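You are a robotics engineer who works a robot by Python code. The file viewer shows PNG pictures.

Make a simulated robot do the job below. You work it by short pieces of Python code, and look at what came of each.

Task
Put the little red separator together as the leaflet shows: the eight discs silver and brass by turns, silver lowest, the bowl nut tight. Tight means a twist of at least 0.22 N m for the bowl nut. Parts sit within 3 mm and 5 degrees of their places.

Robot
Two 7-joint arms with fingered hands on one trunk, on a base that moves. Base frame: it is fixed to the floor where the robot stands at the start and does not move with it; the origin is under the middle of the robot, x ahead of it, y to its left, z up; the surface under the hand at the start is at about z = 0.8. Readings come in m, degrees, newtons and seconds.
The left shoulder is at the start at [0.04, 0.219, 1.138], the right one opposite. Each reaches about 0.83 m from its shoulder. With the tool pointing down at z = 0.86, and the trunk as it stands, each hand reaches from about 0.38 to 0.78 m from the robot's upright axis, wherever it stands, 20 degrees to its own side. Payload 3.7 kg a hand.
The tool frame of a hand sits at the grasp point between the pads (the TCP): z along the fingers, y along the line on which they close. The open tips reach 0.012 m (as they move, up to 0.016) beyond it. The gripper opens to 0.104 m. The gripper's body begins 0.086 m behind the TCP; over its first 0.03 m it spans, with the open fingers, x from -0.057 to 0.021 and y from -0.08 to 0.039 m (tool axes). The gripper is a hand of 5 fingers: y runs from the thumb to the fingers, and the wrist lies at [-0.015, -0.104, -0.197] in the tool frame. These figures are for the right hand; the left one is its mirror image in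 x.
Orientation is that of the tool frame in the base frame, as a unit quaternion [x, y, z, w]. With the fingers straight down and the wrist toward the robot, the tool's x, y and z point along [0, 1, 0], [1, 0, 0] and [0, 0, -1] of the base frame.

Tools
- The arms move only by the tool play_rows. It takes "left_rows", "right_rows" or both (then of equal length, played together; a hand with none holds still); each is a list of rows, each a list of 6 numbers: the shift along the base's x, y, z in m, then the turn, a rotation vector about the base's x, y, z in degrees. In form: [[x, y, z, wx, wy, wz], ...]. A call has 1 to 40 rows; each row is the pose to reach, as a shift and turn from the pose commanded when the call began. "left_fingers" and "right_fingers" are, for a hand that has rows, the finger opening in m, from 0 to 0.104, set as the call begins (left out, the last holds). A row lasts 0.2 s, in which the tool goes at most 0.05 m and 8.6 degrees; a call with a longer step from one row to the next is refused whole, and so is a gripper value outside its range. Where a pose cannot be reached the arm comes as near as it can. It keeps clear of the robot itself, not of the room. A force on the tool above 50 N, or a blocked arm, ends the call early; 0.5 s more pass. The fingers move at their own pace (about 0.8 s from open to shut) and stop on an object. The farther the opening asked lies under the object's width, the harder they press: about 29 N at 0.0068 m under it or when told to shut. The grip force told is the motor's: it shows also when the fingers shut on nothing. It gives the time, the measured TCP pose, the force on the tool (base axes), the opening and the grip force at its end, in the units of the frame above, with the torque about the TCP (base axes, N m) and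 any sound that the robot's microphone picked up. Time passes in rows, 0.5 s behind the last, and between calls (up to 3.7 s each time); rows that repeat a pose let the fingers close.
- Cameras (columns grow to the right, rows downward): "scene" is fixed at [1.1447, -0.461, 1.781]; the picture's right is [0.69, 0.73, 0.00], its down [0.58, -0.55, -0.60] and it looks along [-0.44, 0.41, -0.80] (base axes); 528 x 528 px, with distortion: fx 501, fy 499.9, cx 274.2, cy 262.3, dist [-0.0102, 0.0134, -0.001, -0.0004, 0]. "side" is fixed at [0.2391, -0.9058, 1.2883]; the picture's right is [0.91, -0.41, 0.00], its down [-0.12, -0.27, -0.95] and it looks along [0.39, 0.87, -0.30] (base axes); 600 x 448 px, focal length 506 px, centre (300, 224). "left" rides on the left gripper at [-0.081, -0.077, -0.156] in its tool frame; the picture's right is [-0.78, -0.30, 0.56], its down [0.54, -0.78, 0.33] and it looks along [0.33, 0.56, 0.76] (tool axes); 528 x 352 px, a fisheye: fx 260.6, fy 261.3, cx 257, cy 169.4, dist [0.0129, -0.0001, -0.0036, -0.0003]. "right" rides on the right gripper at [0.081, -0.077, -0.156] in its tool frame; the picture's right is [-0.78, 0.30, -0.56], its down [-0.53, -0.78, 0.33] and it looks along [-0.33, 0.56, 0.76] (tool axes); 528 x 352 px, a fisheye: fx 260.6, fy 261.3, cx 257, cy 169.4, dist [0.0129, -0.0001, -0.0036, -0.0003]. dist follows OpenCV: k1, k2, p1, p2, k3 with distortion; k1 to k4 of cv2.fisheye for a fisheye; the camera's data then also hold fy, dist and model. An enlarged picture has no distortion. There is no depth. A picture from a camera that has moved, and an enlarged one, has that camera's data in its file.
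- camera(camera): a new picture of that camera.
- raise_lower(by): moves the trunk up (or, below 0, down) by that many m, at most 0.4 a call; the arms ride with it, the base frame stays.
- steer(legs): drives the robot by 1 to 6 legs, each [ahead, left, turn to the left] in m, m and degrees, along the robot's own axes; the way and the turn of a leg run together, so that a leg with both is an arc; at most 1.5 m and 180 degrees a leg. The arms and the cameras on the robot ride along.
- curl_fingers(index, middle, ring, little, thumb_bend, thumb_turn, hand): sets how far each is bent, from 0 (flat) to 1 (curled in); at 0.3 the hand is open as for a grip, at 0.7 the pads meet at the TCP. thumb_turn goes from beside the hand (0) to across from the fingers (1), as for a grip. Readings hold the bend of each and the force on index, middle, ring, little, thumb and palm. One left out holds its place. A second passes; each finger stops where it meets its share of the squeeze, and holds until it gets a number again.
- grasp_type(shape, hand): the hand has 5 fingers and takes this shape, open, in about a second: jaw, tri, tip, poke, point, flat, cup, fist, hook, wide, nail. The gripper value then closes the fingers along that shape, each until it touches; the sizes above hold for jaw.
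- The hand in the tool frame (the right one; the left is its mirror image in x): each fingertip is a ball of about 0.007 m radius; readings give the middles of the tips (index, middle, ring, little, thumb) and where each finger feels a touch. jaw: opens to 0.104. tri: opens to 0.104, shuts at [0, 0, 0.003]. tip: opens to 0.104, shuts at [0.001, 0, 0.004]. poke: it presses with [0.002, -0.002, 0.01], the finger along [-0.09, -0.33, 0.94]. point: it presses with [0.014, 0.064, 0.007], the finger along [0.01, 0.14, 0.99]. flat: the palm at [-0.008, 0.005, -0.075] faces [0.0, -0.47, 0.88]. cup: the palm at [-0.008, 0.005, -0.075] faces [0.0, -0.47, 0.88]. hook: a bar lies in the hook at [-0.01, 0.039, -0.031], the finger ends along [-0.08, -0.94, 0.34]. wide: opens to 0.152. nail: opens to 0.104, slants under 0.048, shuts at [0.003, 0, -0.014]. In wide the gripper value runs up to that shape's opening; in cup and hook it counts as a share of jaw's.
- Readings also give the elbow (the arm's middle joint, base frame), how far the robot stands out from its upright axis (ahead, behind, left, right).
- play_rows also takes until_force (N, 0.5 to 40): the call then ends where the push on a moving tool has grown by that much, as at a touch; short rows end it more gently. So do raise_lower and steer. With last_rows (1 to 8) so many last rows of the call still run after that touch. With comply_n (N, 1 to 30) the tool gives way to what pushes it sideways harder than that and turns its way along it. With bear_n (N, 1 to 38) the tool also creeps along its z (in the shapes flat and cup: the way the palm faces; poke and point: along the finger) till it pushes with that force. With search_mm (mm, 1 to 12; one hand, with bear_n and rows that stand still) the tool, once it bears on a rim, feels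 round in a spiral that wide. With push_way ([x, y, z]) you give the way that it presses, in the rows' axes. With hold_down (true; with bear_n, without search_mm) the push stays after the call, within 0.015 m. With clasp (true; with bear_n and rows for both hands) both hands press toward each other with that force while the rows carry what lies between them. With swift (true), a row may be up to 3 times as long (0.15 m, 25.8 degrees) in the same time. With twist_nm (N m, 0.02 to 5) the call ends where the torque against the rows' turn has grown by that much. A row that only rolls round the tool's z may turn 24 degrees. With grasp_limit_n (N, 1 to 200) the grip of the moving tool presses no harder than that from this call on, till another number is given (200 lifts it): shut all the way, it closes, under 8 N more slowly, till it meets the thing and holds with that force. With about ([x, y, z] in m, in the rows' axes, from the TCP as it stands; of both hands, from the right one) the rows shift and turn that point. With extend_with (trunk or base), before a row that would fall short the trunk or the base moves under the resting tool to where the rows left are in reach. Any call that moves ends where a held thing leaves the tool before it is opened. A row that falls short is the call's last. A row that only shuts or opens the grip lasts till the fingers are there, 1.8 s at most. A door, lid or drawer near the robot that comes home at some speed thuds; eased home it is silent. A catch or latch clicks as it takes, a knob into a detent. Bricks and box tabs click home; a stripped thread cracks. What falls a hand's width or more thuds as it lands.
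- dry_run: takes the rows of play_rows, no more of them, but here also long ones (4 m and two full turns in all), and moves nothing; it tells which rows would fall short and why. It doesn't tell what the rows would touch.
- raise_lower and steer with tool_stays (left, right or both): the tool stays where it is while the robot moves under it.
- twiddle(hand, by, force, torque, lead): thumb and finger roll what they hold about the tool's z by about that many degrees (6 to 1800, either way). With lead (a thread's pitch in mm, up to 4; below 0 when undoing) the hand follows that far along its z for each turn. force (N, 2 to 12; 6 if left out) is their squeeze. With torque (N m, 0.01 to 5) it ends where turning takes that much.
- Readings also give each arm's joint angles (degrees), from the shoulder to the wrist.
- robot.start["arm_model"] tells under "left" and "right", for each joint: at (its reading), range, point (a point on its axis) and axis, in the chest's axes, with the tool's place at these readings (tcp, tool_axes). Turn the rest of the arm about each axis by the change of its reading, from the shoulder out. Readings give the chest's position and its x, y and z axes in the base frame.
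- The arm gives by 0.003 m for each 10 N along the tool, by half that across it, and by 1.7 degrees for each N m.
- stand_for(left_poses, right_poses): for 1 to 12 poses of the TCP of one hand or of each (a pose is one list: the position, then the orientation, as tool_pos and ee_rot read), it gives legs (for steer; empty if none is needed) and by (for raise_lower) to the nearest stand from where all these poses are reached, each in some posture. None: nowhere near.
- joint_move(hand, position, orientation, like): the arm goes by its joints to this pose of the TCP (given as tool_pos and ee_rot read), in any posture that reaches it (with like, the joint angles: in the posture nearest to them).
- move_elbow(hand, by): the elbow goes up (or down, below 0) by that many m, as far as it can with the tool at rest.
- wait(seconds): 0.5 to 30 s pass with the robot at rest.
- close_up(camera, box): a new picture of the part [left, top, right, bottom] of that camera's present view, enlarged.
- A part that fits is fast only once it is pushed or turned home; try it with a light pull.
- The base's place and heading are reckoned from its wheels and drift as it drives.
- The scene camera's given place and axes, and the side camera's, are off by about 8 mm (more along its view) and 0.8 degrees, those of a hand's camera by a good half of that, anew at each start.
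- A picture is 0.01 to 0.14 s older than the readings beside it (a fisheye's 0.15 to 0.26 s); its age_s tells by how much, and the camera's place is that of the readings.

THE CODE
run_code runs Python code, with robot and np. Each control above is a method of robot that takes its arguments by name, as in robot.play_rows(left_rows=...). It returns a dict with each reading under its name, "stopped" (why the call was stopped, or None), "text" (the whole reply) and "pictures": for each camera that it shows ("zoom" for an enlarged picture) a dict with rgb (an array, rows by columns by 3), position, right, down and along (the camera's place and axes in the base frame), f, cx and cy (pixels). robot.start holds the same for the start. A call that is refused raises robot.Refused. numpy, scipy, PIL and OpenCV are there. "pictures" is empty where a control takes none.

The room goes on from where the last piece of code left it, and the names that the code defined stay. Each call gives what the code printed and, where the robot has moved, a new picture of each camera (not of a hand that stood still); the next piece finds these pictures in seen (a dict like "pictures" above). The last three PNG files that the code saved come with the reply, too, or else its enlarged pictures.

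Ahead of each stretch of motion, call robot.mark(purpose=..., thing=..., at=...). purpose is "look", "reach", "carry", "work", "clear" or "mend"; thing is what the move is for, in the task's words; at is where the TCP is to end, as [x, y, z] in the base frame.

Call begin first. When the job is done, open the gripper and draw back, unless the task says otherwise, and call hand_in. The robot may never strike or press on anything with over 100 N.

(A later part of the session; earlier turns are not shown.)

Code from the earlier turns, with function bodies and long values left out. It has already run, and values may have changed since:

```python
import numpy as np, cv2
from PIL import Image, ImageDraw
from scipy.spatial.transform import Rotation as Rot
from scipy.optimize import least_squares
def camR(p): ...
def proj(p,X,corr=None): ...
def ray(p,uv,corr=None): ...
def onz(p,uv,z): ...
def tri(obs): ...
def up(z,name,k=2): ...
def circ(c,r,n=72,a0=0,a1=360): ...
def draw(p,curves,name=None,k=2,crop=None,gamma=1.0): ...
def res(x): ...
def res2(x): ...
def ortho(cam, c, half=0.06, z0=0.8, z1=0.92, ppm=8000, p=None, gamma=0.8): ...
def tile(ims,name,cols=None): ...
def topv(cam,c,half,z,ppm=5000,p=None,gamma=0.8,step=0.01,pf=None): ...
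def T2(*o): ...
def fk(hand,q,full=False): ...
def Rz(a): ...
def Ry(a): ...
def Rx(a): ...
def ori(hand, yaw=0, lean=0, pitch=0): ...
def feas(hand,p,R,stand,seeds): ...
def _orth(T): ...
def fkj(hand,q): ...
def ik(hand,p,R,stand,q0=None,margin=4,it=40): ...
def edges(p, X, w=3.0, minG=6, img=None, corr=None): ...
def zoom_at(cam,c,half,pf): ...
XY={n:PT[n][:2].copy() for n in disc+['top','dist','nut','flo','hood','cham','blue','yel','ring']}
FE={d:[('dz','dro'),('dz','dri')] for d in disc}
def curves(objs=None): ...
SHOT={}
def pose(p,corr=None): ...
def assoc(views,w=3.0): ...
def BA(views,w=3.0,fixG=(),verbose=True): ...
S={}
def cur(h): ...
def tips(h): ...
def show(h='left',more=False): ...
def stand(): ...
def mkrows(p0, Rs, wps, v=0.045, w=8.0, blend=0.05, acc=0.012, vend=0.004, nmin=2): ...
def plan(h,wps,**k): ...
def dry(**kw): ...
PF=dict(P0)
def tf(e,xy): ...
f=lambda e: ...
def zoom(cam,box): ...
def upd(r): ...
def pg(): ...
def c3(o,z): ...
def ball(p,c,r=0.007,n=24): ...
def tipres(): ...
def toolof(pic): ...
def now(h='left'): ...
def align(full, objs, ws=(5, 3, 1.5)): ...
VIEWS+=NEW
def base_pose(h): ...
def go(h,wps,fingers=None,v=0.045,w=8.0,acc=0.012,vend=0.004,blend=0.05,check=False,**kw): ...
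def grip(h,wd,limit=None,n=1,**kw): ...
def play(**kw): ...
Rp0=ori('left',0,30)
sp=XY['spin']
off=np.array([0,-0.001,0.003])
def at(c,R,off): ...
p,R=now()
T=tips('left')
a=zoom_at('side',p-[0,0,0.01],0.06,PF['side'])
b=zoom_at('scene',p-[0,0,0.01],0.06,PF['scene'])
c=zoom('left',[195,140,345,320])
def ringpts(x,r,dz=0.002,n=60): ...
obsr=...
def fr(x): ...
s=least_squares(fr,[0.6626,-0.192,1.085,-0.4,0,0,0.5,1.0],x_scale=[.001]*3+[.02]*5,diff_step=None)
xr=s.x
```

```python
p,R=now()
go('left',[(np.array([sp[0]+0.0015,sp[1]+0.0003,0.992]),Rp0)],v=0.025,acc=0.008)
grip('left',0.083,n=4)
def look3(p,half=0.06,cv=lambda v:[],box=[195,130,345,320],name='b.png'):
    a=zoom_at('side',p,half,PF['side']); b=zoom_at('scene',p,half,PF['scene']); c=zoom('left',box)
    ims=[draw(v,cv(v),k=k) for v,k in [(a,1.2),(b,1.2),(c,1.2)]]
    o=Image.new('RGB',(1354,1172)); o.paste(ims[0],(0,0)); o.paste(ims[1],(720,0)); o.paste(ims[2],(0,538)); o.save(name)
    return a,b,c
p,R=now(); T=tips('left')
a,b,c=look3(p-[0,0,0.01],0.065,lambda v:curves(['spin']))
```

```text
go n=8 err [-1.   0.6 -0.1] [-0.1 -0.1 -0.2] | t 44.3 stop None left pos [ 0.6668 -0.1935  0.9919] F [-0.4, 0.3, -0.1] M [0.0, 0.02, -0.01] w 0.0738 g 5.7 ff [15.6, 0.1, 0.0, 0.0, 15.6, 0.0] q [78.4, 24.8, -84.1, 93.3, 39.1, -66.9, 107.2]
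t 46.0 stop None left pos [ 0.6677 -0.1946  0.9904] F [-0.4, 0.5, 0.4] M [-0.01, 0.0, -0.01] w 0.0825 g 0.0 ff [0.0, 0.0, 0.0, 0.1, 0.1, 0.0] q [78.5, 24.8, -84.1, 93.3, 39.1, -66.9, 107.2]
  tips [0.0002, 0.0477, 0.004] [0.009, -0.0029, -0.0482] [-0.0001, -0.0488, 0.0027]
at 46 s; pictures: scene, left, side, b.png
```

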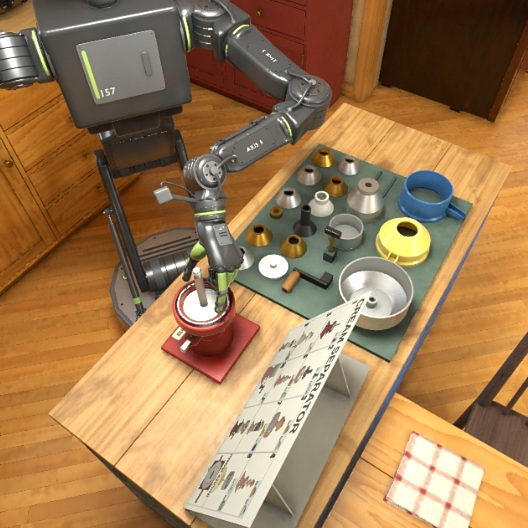

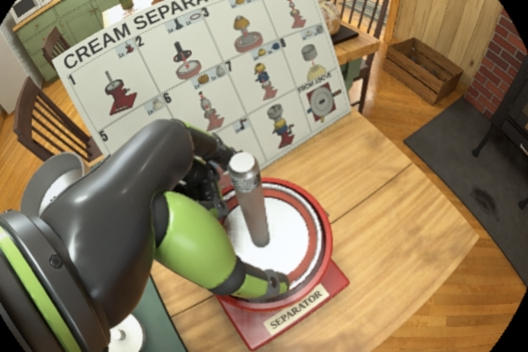

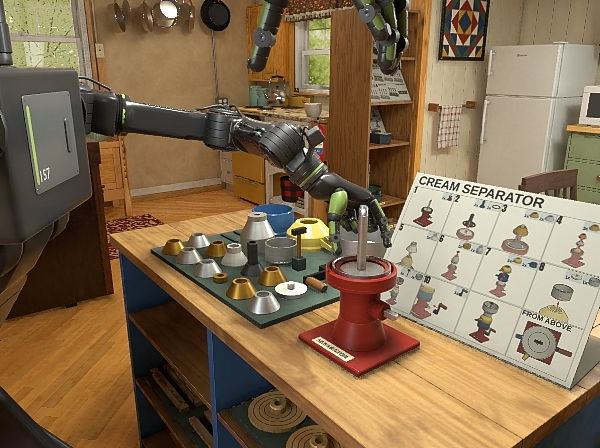

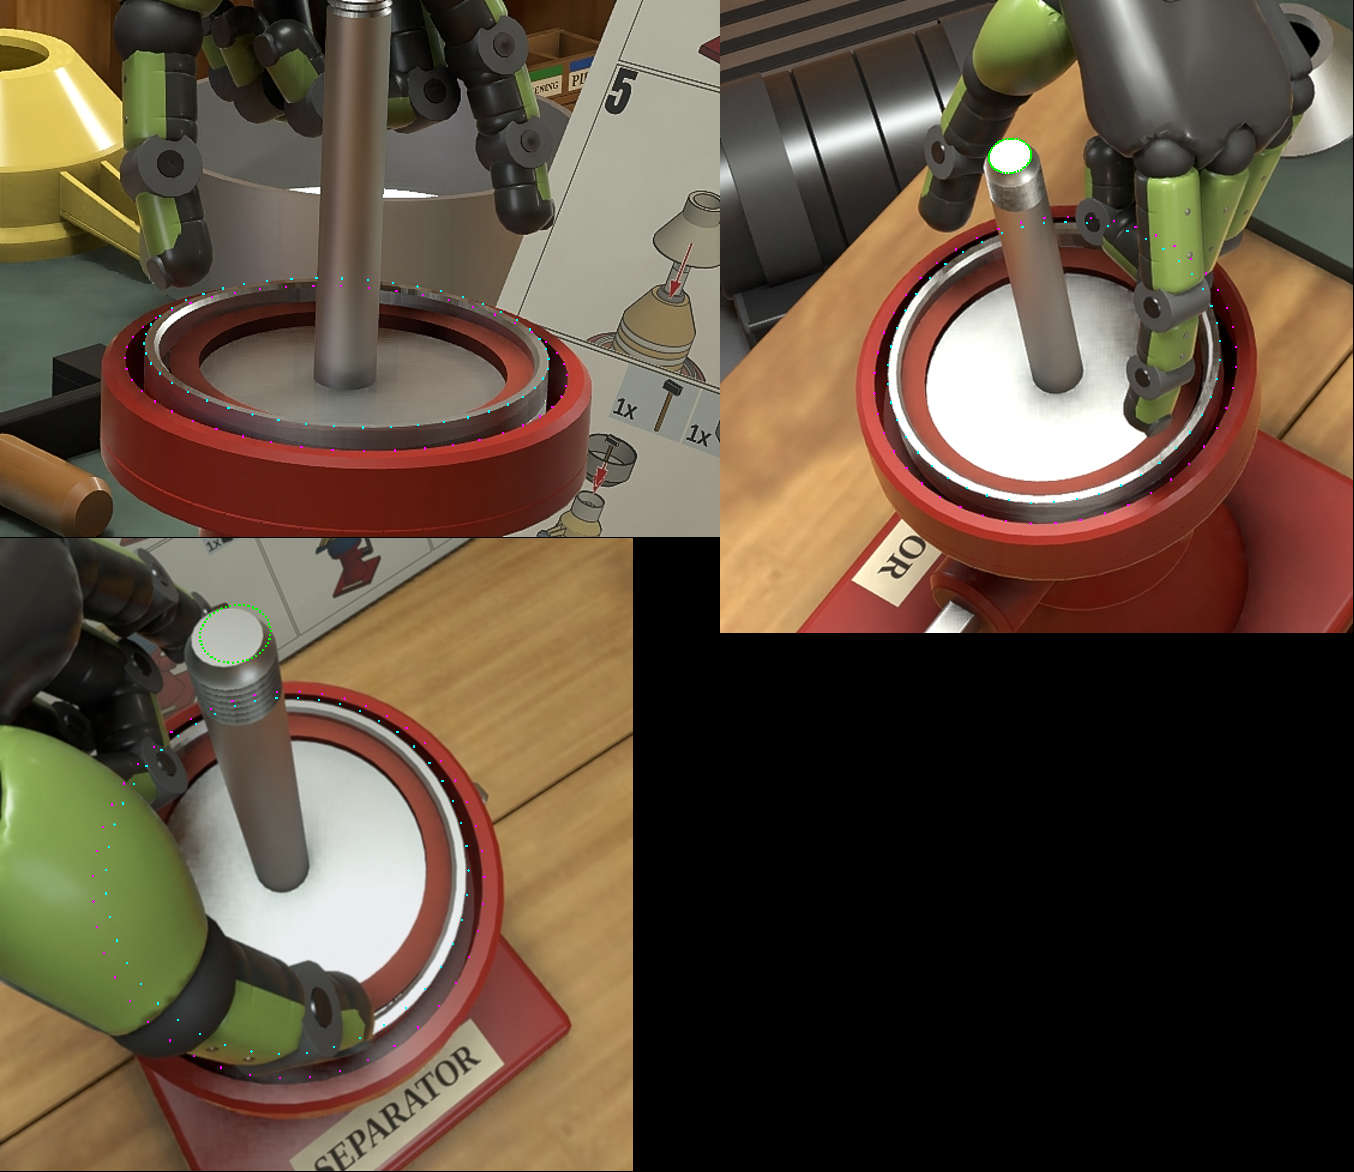

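```python
zf=0.9487
cv=[circ(c3('spin',zf+0.004),0.0388,60),circ(c3('spin',zf+0.004),0.0464,60)]
tile([draw(a,cv,k=1.3),draw(b,cv,k=1.5)],'a.png')
for v in VIEWS: v['objs']=list(FE)
c['shot']='left4'; c['objs']=['spin']; SHOT['left4']=np.zeros(6); full=dict(PF['left'],shot='left4')
lib7=r'''
ZM=0.8117
PROF=dict(disc=[(0,.0343),(.030,.018)],top=[(0,.0343),(.030,.018),(.045,.018)],dist=[(0,.0315),(.026,.0165),(.027,.0123),(.078,.0123)],nut=[(0,.017),(.015,.017)],
 flo=[(0,.035),(.013,.035),(.0135,.008),(.027,.008)],hood=[(0,.0462),(.041,.0462),(.085,.0255),(.098,.0255)],cham=[(0,.042),(.049,.042)],blue=[(0,.066),(.011,.066),(.012,.0615),(.069,.0615)],
 yel=[(0,.066),(.011,.066),(.012,.062),(.036,.062),(.067,.036)],tank=[(0,.05),(.035,.08),(.086,.08)],tap=[(0,.018),(.031,.018),(.032,.006),(.09,.006),(.091,.022),(.107,.022)])
XY['tap']=np.array([0.6975,0.1545])
ONMAT=['d%d'%i for i in range(1,9)]+['top','dist','nut','flo','hood','cham','blue','yel','tank','tap']
def sdist(P,xy,prof,z0=ZM):
    r=np.hypot(P[:,0]-xy[0],P[:,1]-xy[1]); z=P[:,2]-z0; pr=np.array(prof); poly=np.r_[pr,[[pr[-1,0],0]]]; d=np.full(len(P),9.)
    for a,b in zip(poly[:-1],poly[1:]):
        q=np.stack([z,r],1)-a; u=np.clip(q@(b-a)/((b-a)@(b-a)),0,1); d=np.minimum(d,np.linalg.norm(q-u[:,None]*(b-a),axis=1))
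    ins=(z<pr[-1,0])&(r<np.interp(z,pr[:,0],pr[:,1])); return np.where(ins,-d,d)
def handS(h,op,shape='tip'):
    y=op/2+0.007; b=np.interp(op,[0.02,0.05,0.104,0.152],[0.013,0.008,-0.009,-0.03]); zt=0.002 if op<0.11 else 0.002-(op-0.104)*0.3
    ch=[[(-.012,.030,-.083,.011),(-.005,y+b,-.037,.009),(-.002,y+b*.7,-.014,.008),(0,y,zt,.0085)],[(0,-.03,-.10,.018),(0,-(.04+y)/2+.005,-.052,.012),(0,-y-b*.5,-.02,.009),(0,-y,zt,.009)]]
    kn=[(.01,.032,-.083),(.03,.03,-.08),(.049,.025,-.082)]
    cu=[[(.011,.034,-.03),(.01,.007,-.03)],[(.03,.032,-.037),(.027,.005,-.038)],[(.047,.028,-.052),(.042,.008,-.05)]]
    op_=[(.011,0),(.028,-.004),(.043,-.022)]
    for i in range(3):
        if shape=='tip' or (shape=='tri' and i>0): ch.append([(*kn[i],.011)]+[(*c,.008) for c in cu[i]])
        else: ch.append([(*kn[i],.011),(op_[i][0]+.002,y+b+.006,-.037+op_[i][1]*.6,.009),(op_[i][0],y+b*.7+.005,-.014+op_[i][1],.008),(op_[i][0],y,zt+op_[i][1],.0085)])
    for x in(-.01,.01,.03,.045): ch.append([(x,.02,-.088,.013),(x*.8+.003,-.04,-.122,.017)])
    ch.append([(.015,-.06,-.14,.042),(.015,-.104,-.197,.055)]); ch.append([(-.081,-.077,-.156,.022),(-.07,-.08,-.165,.02)])
    o=[]
    for c in ch:
        c=np.array(c)
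        for a,b_ in zip(c[:-1],c[1:]): o+=[a+(b_-a)*u for u in np.linspace(0,1,5)]
    o=np.array(o)
    if h=='right': o[:,0]*=-1
    return o
def clear(h,p,R,op,shape='tip',skip=()):
    o=handS(h,op,shape); P=o[:,:3]@R.T+p; res={'mat':(P[:,2]-ZM-o[:,3]).min()}
    for n in ONMAT:
        if n not in skip: res[n]=(sdist(P,XY[n],PROF['disc' if n[0]=='d' and n[1].isdigit() else n])-o[:,3]).min()
    k=sorted(res,key=res.get); return [(n,round(res[n]*1e3)) for n in k[:3]]
'''
open('lib7.py','w').write(lib7); exec(lib7)
st=stand(); q0=S['left_joint angles']
gone=[]
for n,z,op in [('dist',0.875,0.05),('d8',0.833,0.072),('d6',0.833,0.072),('d5',0.833,0.072),('d7',0.833,0.072),('d3',0.833,0.072),('d4',0.833,0.072),('d2',0.833,0.072),('d1',0.833,0.072)]:
    gone.append(n); print(n)
    for yaw in (-40,-20,0,20,40,60):
        R_=ori('left',yaw,30); q,ep,er,_=ik('left',c3(n,z),R_,st,q0,it=80)
        print('   ',yaw,[x for x in clear('left',c3(n,z),R_,op,skip=gone) if x[0]!='mat'][:2],'ok' if ep*1e3+er<0.5 else 'NO',q.round().astype(int).tolist())
```

```text
dist
    -40 [('cham', 25), ('d7', 33)] ok [69, 85, -101, 103, 132, -28, -28]
    -20 [('cham', 24), ('d7', 39)] ok [59, 90, -94, 115, 81, -12, 34]
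    0 [('cham', 28), ('top', 37)] ok [56, 90, -95, 125, 12, -26, 115]
    20 [('cham', 25), ('top', 33)] ok [53, 86, -94, 132, 4, -52, 137]
    40 [('cham', 25), ('top', 30)] ok [53, 77, -94, 135, 7, -78, 151]
    60 [('top', 30), ('cham', 30)] ok [53, 65, -91, 133, 15, -101, 165]
d8
    -40 [('flo', 9), ('d6', 20)] ok [70, 59, -108, 109, 51, -16, 63]
    -20 [('flo', 17), ('d6', 30)] ok [56, 60, -94, 118, 15, -36, 104]
    0 [('flo', 10), ('d6', 15)] ok [54, 55, -96, 124, 3, -60, 127]
    20 [('flo', 3), ('d6', 6)] ok [54, 46, -98, 124, 3, -84, 144]
    40 [('flo', 4), ('d6', 5)] ok [53, 35, -96, 120, 8, -104, 158]
    60 [('d6', 8), ('flo', 13)] NO [51, 30, -90, 113, 15, -111, 168]
d6
    -40 [('d7', 5), ('flo', 26)] ok [79, 72, -123, 115, 62, -7, 47]
    -20 [('d7', 16), ('flo', 23)] ok [51, 75, -95, 124, 8, -27, 106]
    0 [('d7', 21), ('flo', 28)] ok [48, 71, -97, 131, -5, -51, 130]
    20 [('d7', 15), ('nut', 22)] ok [49, 62, -100, 134, -5, -78, 146]
    40 [('d7', 17), ('nut', 20)] ok [49, 50, -99, 132, 1, -101, 160]
    60 [('nut', 20), ('d7', 26)] NO [42, 44, -88, 127, 7, -111, 168]
d5
    -40 [('top', -8), ('nut', 11)] ok [-26, 101, -32, 114, 21, 17, 79]
    -20 [('top', 7), ('nut', 26)] ok [79, 101, -132, 123, -7, -2, 109]
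    0 [('top', 20), ('d3', 28)] ok [49, 97, -112, 131, -38, -30, 153]
    20 [('top', 13), ('d3', 18)] ok [39, 91, -107, 138, -29, -56, 158]
    40 [('d3', 12), ('top', 13)] NO [38, 80, -106, 140, -19, -82, 167]
    60 [('nut', 19), ('top', 21)] NO [14, 68, -75, 140, -9, -104, 168]
d7
    -40 [('tap', -3), ('flo', 13)] ok [65, 71, -100, 96, 127, -21, -21]
    -20 [('cham', 5), ('tap', 7)] ok [64, 75, -103, 108, 43, -13, 75]
    0 [('cham', 6), ('tap', 22)] ok [52, 74, -92, 117, 8, -34, 120]
    20 [('cham', 25), ('tap', 27)] ok [52, 69, -94, 122, 3, -59, 139]
    40 [('flo', 27), ('tap', 29)] ok [53, 60, -94, 123, 7, -83, 153]
    60 [('flo', 13), ('tap', 38)] ok [52, 50, -90, 119, 14, -102, 165]
d3
    -40 [('d4', 5), ('d1', 20)] ok [-5, 105, -64, 104, 24, 36, 70]
    -20 [('d4', 13), ('d1', 30)] ok [69, 112, -125, 112, 2, 19, 95]
    0 [('d4', 10), ('d1', 15)] ok [86, 123, -138, 121, -34, 2, 135]
    20 [('d1', 6), ('d4', 8)] ok [66, 113, -135, 130, -48, -32, 168]
    40 [('d1', 5), ('d4', 13)] NO [70, 106, -143, 137, -32, -57, 168]
    60 [('d1', 8), ('d4', 25)] NO [-62, 75, -7, 140, -20, -83, 168]
d4
    -40 [('hood', 5), ('top', 19)] ok [94, 97, -136, 87, 158, -45, -67]
    -20 [('hood', 9), ('top', 31)] ok [17, 101, -77, 98, 25, 27, 86]
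    0 [('hood', 11), ('d2', 26)] ok [83, 110, -131, 109, -8, 5, 120]
    20 [('d2', 13), ('hood', 17)] ok [66, 107, -123, 119, -35, -22, 164]
    40 [('d2', 6), ('hood', 28)] ok [51, 101, -113, 127, -20, -48, 168]
    60 [('d2', 12), ('top', 24)] NO [87, 97, -143, 132, -4, -69, 168]
d2
    -40 [('d1', 29), ('hood', 73)] ok [-24, 100, -48, 74, 19, 59, 79]
    -20 [('d1', 16), ('hood', 76)] ok [21, 102, -91, 85, 28, 45, 81]
    0 [('d1', 5), ('hood', 84)] ok [80, 116, -130, 97, 0, 23, 109]
    20 [('d1', 0), ('hood', 96)] ok [87, 125, -134, 109, -25, 2, 140]
    40 [('d1', 4), ('hood', 111)] ok [73, 118, -132, 118, -31, -27, 168]
    60 [('d1', 15), ('top', 112)] ok [75, 113, -135, 126, -14, -51, 168]
d1
    -40 [('top', 106), ('hood', 123)] ok [1, 105, -79, 92, 24, 51, 67]
    -20 [('top', 112), ('hood', 125)] ok [63, 114, -125, 100, 8, 35, 87]
    0 [('top', 122), ('hood', 128)] ok [84, 130, -134, 109, -16, 19, 114]
    20 [('hood', 136), ('top', 136)] ok [87, 137, -138, 119, -48, 0, 154]
    40 [('hood', 148), ('top', 151)] ok [75, 127, -143, 128, -43, -33, 168]
    60 [('top', 138), ('hood', 163)] NO [74, 120, -143, 136, -23, -56, 168]
at 46 s; pictures: a.png
```

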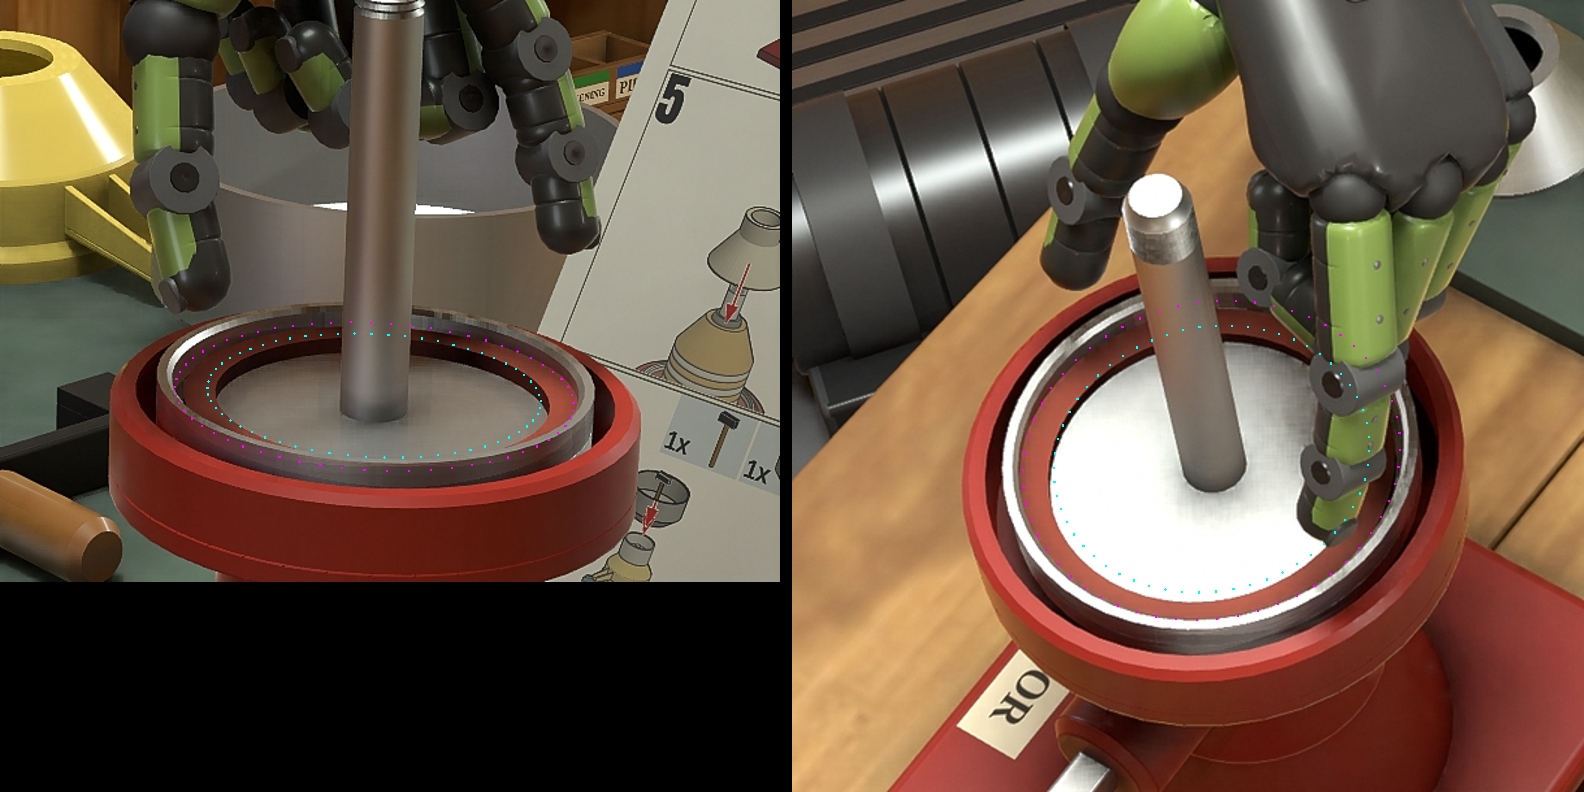

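```python
def pcirc(x,r,dz=0,n=72,a0=0,a1=360):
    R=Rot.from_rotvec([x[3],x[4],0]).as_matrix(); return np.array(x[:3])+circ([0,0,dz],r,n,a0,a1)@R.T
def fitpart(views,feats,x0,ws=(8,4,2),tilt_sd=0.2,verbose=True,pos_sd=0.01):
    # feats: (r,dz) or (r,dz,'front'/'back') ; 5-dof pose
    x=np.array(list(x0)+[0]*(5-len(x0)),float); xs=x.copy()
    for w in ws:
        rec=[]
        for v in views:
            t,_=pose(v); az=np.degrees(np.arctan2(t[1]-x[1],t[0]-x[0]))
            for f in feats:
                rng=(0,360) if len(f)<3 else ((az-80,az+80) if f[2]=='front' else (az+100,az+260))
                i,e,N=edges(v,pcirc(x,f[0],f[1],72,*rng),w); rec.append((v,f,rng,i,e,N))
        def g(y): return np.concatenate([((proj(v,pcirc(y,f[0],f[1],72,*rng)[i])-e)*N).sum(1) for v,f,rng,i,e,N in rec]+[(y[3:]-xs[3:])/tilt_sd,(y[:3]-xs[:3])/pos_sd])
        s=least_squares(g,x,loss='cauchy',f_scale=max(0.4,w/5),x_scale=[.001]*3+[.02]*2); x=s.x
    if verbose: print('fit',(x[:3]*1e3).round(1),'tilt',np.degrees(x[3:]).round(1),'med',np.median(np.abs(s.fun)).round(2),'n',len(s.fun),'| to spindle',((x[:2]-XY['spin'])*1e3).round(1))
    return x
x=fitpart([a,b],[(0.0388,0)],[sp[0]+0.0018,sp[1]-0.001,0.9525],ws=(5,3,2))
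xl=fitpart([a,b],[(0.051,0)],[*sp,0.9565],ws=(3,2))
tile([draw(a,[pcirc(x,0.0388),pcirc(x,0.0388,-0.004)],k=1.3),draw(b,[pcirc(x,0.0388),pcirc(x,0.0464)],k=1.5)],'a.png')
```

```text
fit [ 667.1 -196.9  952.4] tilt [ 0.4 -0. ] med 0.19 n 129 | to spindle [ 0.8 -2.5]
fit [ 666.3 -194.4  956.5] tilt [-0.1  0. ] med 0.14 n 133 | to spindle [0. 0.]
at 46 s; pictures: a.png
```

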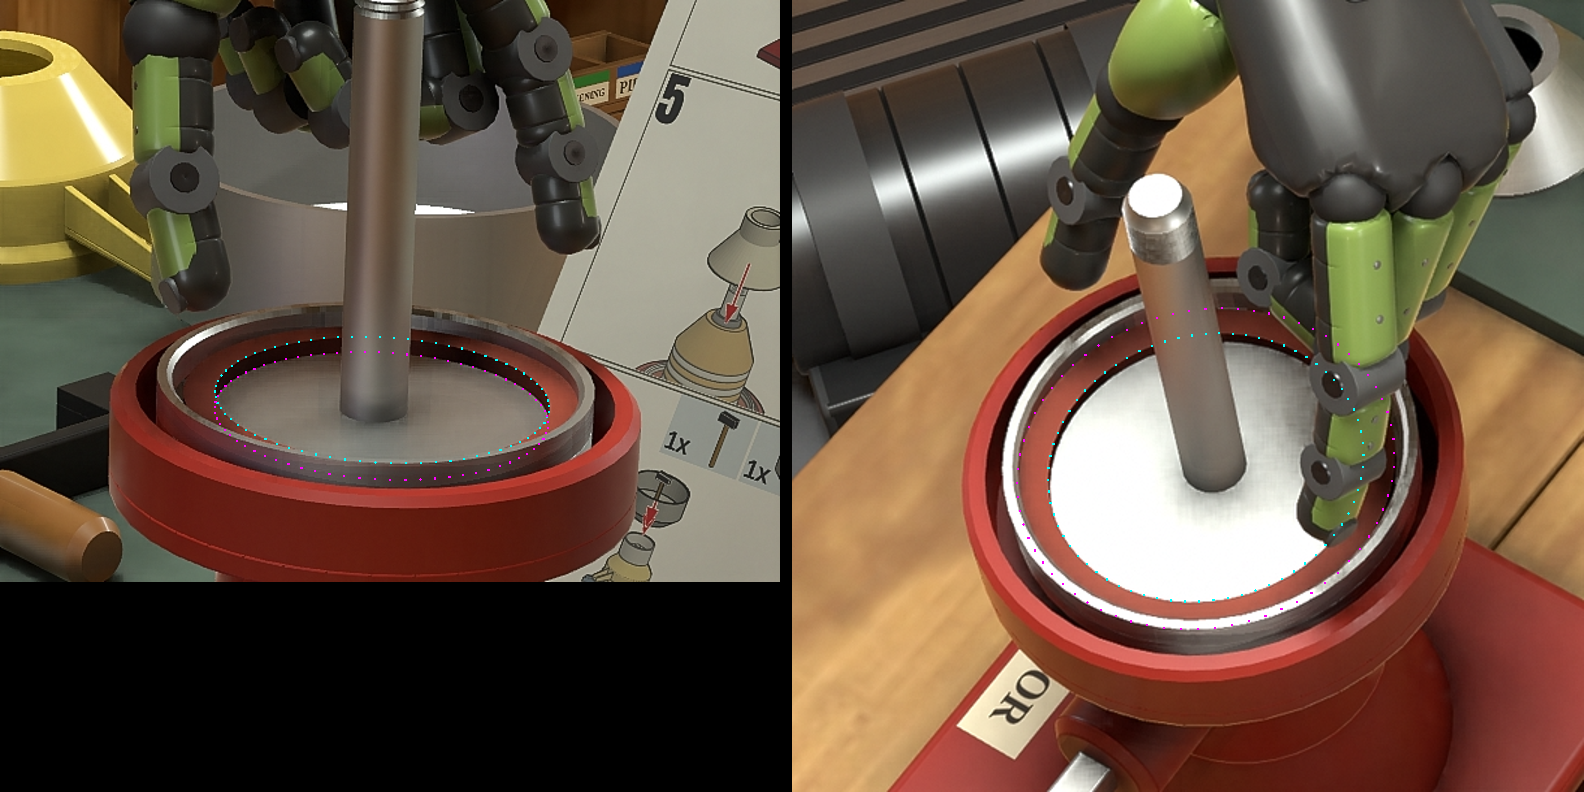

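```python
a=zoom_at('side',c3('spin',.955),0.045,PF['side']); b=zoom_at('scene',c3('spin',.955),0.045,PF['scene'])
x=fitpart([a,b],[(0.0388,0)],x[:3],ws=(8,4,2))
tile([draw(a,[],k=1.3,gamma=0.7),draw(b,[],k=1.5,gamma=0.8)],'a.png')
```

```text
fit [ 667.  -197.   952.5] tilt [0.3 0. ] med 0.23 n 122 | to spindle [ 0.8 -2.5]
at 46 s; pictures: a.png
```

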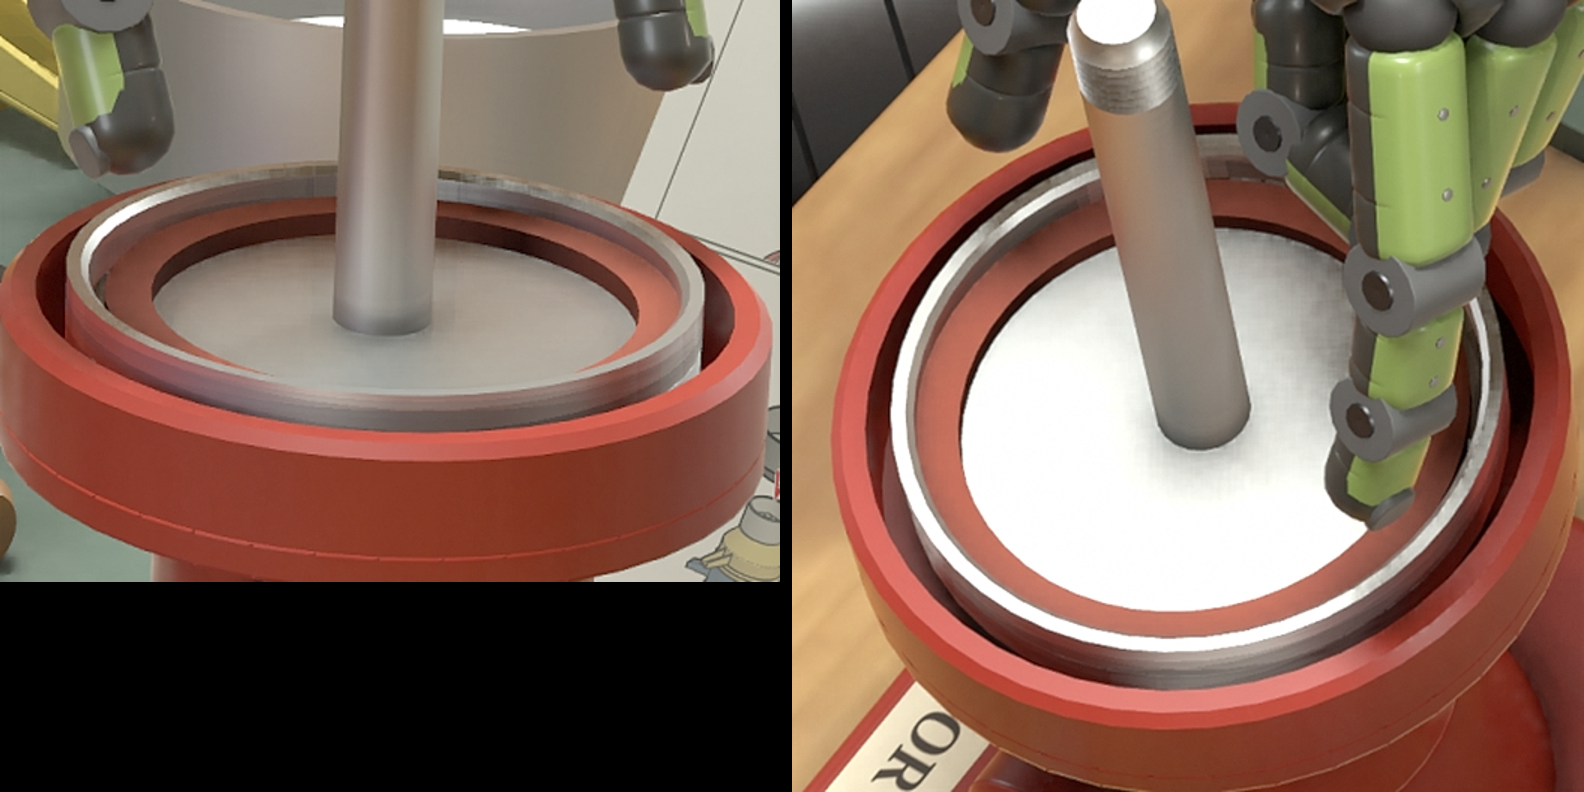

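```python
robot.mark(purpose='mend',thing='rubber ring',at=[sp[0],sp[1]+0.026,0.961])
p,R=now(); o=np.array([0,0,0.0042])
go('left',[(p+[0,0.013,-0.008],Rp0,0.005),(at([sp[0],sp[1]+0.013,0.9585],Rp0,o),Rp0)],fingers=0.030,v=0.007,acc=0.005,vend=0.003,grasp_limit_n=200)
p,R=now(); T=tips('left'); print(((T[[0,4]]-[*sp,zf])*1e3).round(1))
a,b,c=look3(c3('spin',0.96),0.05,lambda v:[ball(v,t) for t in T[[0,4]]])
```

```text
go n=7 err [ 1.1 -2.1 -0.5] [ 0.4  0.1 -0.1] | t 47.9 stop None left pos [ 0.6674 -0.1815  0.9616] F [-0.1, 1.0, 3.4] M [-0.01, 0.06, 0.01] w 0.0293 g 0.1 ff [0.0, 0.1, 0.0, 0.1, 2.7, 0.1] q [75.0, 26.7, -84.8, 94.0, 36.2, -64.9, 107.7]
[[ 22.3  11.2   9.9]
 [-21.1  10.9  10.9]]
at 48 s; pictures: scene, left, side, b.png
```

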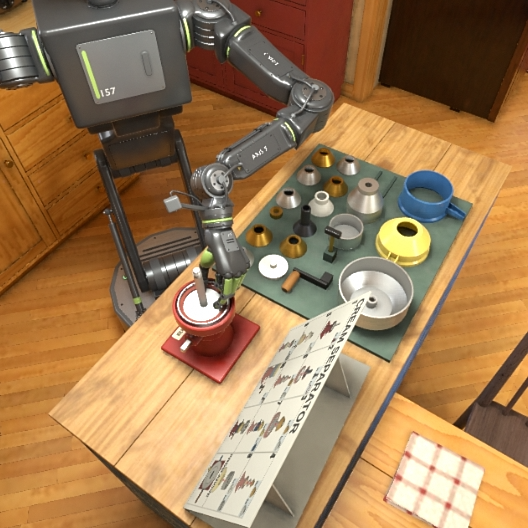

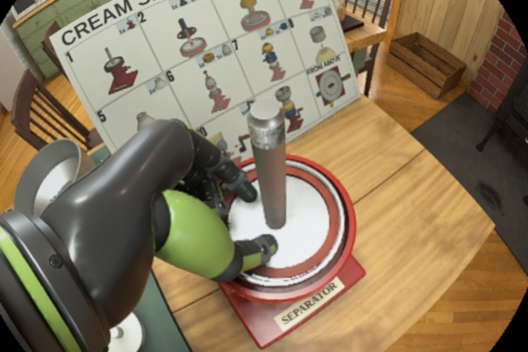

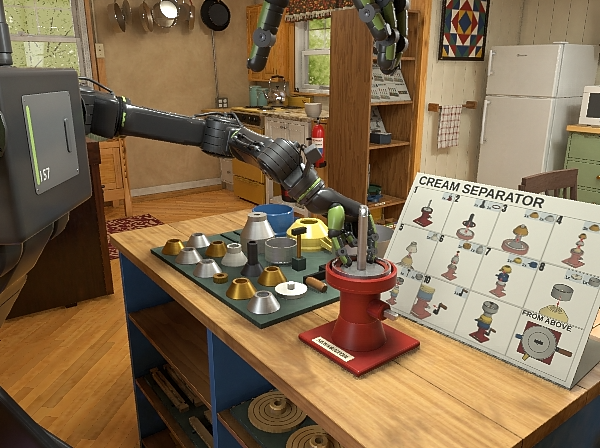

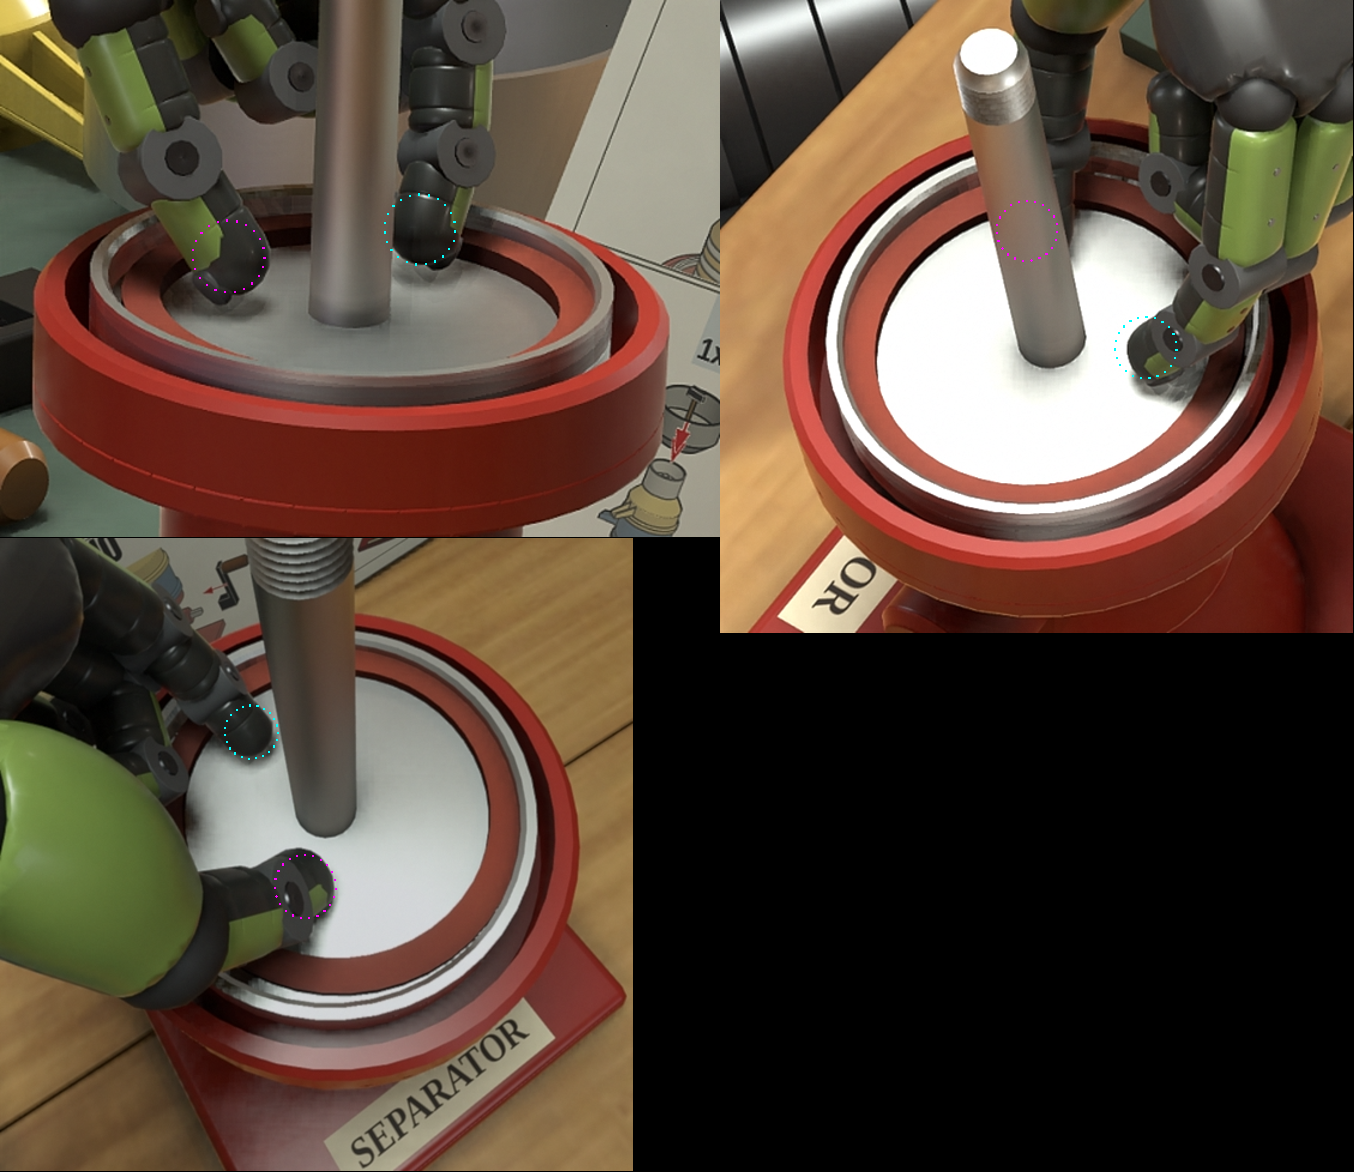

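```python
p,R=now()
play(left_rows=[[0,0.004,0.0012,0,0,0],[0,0.008,0.0012,0,0,0],[0,0.011,0.0012,0,0,0],[0,0.0125,0.0012,0,0,0]]); show()
p,R=now(); T=tips('left'); print(((T[[0,4]]-[*sp,zf])*1e3).round(1))
a,b,c=look3(c3('spin',0.96),0.05,lambda v:[ball(v,t) for t in T[[0,4]]])
x=fitpart([a,b],[(0.0388,0)],[sp[0],sp[1]-0.001,0.9525],ws=(8,4,2))
```

```text
t 49.1 stop None left pos [ 0.667  -0.1682  0.9607] F [0.2, 0.0, 0.0] M [0.03, -0.02, -0.01] w 0.0311 g 0.0 ff [0.4, 0.0, 0.0, 0.1, 0.0, 0.0] q [74.7, 28.9, -84.5, 96.0, 36.3, -64.8, 107.4]
[[ 23.6  23.8  10.3]
 [-20.6  24.4  10.3]]
fit [ 667.1 -195.1  952.5] tilt [0.1 0. ] med 0.18 n 120 | to spindle [ 0.8 -0.7]
at 49 s; pictures: scene, left, side, b.png
```

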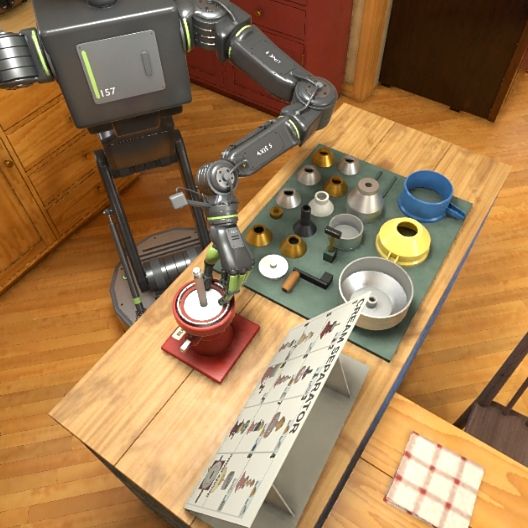

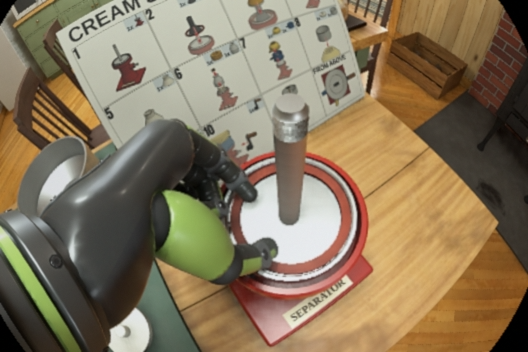

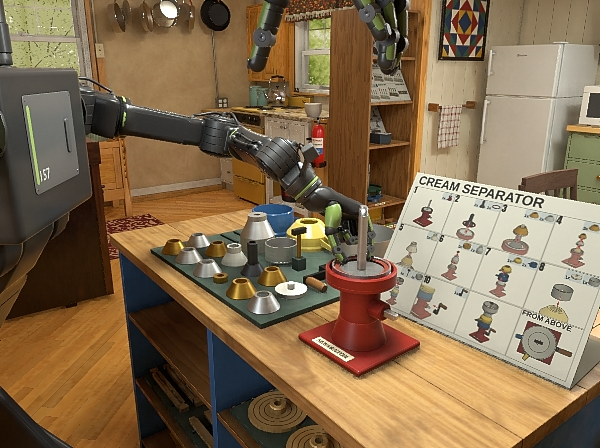

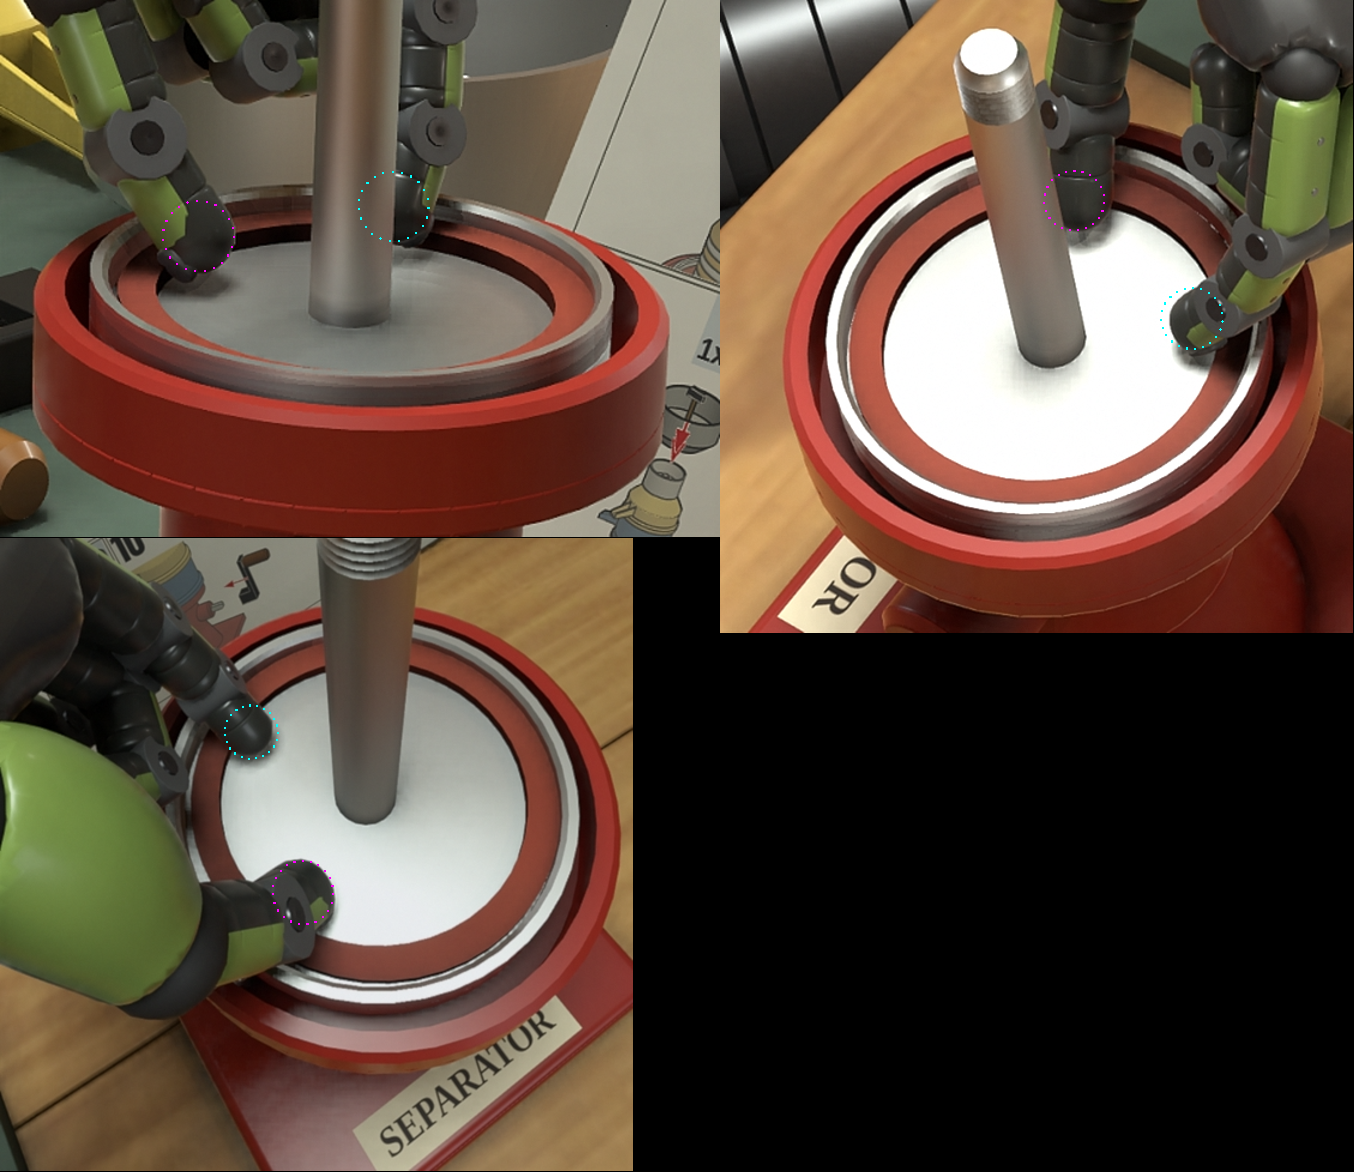

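```python
p,R=now(); o=np.array([0,0,0.004])
tg=at(c3('dist',0.874),Rp0,o)
robot.mark(purpose='reach',thing='distributor (black tube on a cone)',at=tg.tolist())
go('left',[(p+[0,-0.002,0.035],Rp0,0.02),(np.array([0.60,0.10,0.975]),Rp0,0.06),(tg+[0,0,0.045],Rp0)],check=True)
go('left',[(tg,Rp0)],fingers=0.046,v=0.015,acc=0.006,vend=0.003)
p,R=now(); T=tips('left'); print(((T[[0,4]]-c3('dist',0.874))*1e3).round(1))
a,b,c=look3(c3('dist',0.86),0.05,lambda v:[ball(v,t) for t in T[[0,4]]]+curves(['dist']))
x=fitpart([zoom_at(k,c3('spin',.955),0.045,PF[k]) for k in('side','scene')],[(0.0388,0)],x[:3],ws=(6,4,2))
```

```text
go n=14 err [ 1.7 -0.7  1.3] [-0.   0.   0.4] | t 52.8 stop None left pos [0.5872 0.1793 0.9238] F [-0.4, 0.4, -0.8] M [0.02, -0.03, 0.04] w 0.0306 g 0.0 ff [0.0, 0.0, 0.0, 0.1, 0.1, 0.1] q [60.7, 95.7, -90.4, 130.4, 30.4, -29.5, 100.5]
go n=6 err [-2.9 -0.3 -0. ] [ 0.  -0.  -0.2] | t 54.3 stop None left pos [0.5826 0.1797 0.8774] F [-0.2, 0.4, -0.2] M [-0.01, -0.02, 0.0] w 0.0451 g 0.1 ff [0.1, 0.0, 0.1, 0.0, 0.0, 0.1] q [57.5, 91.5, -96.2, 126.1, 12.8, -26.4, 114.3]
[[ 27.7   0.3   0.4]
 [-34.1   0.4   0.3]]
fit [ 667.2 -195.   952.5] tilt [0.1 0. ] med 0.27 n 139 | to spindle [ 0.9 -0.6]
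at 54 s; pictures: scene, left, side, b.png
```

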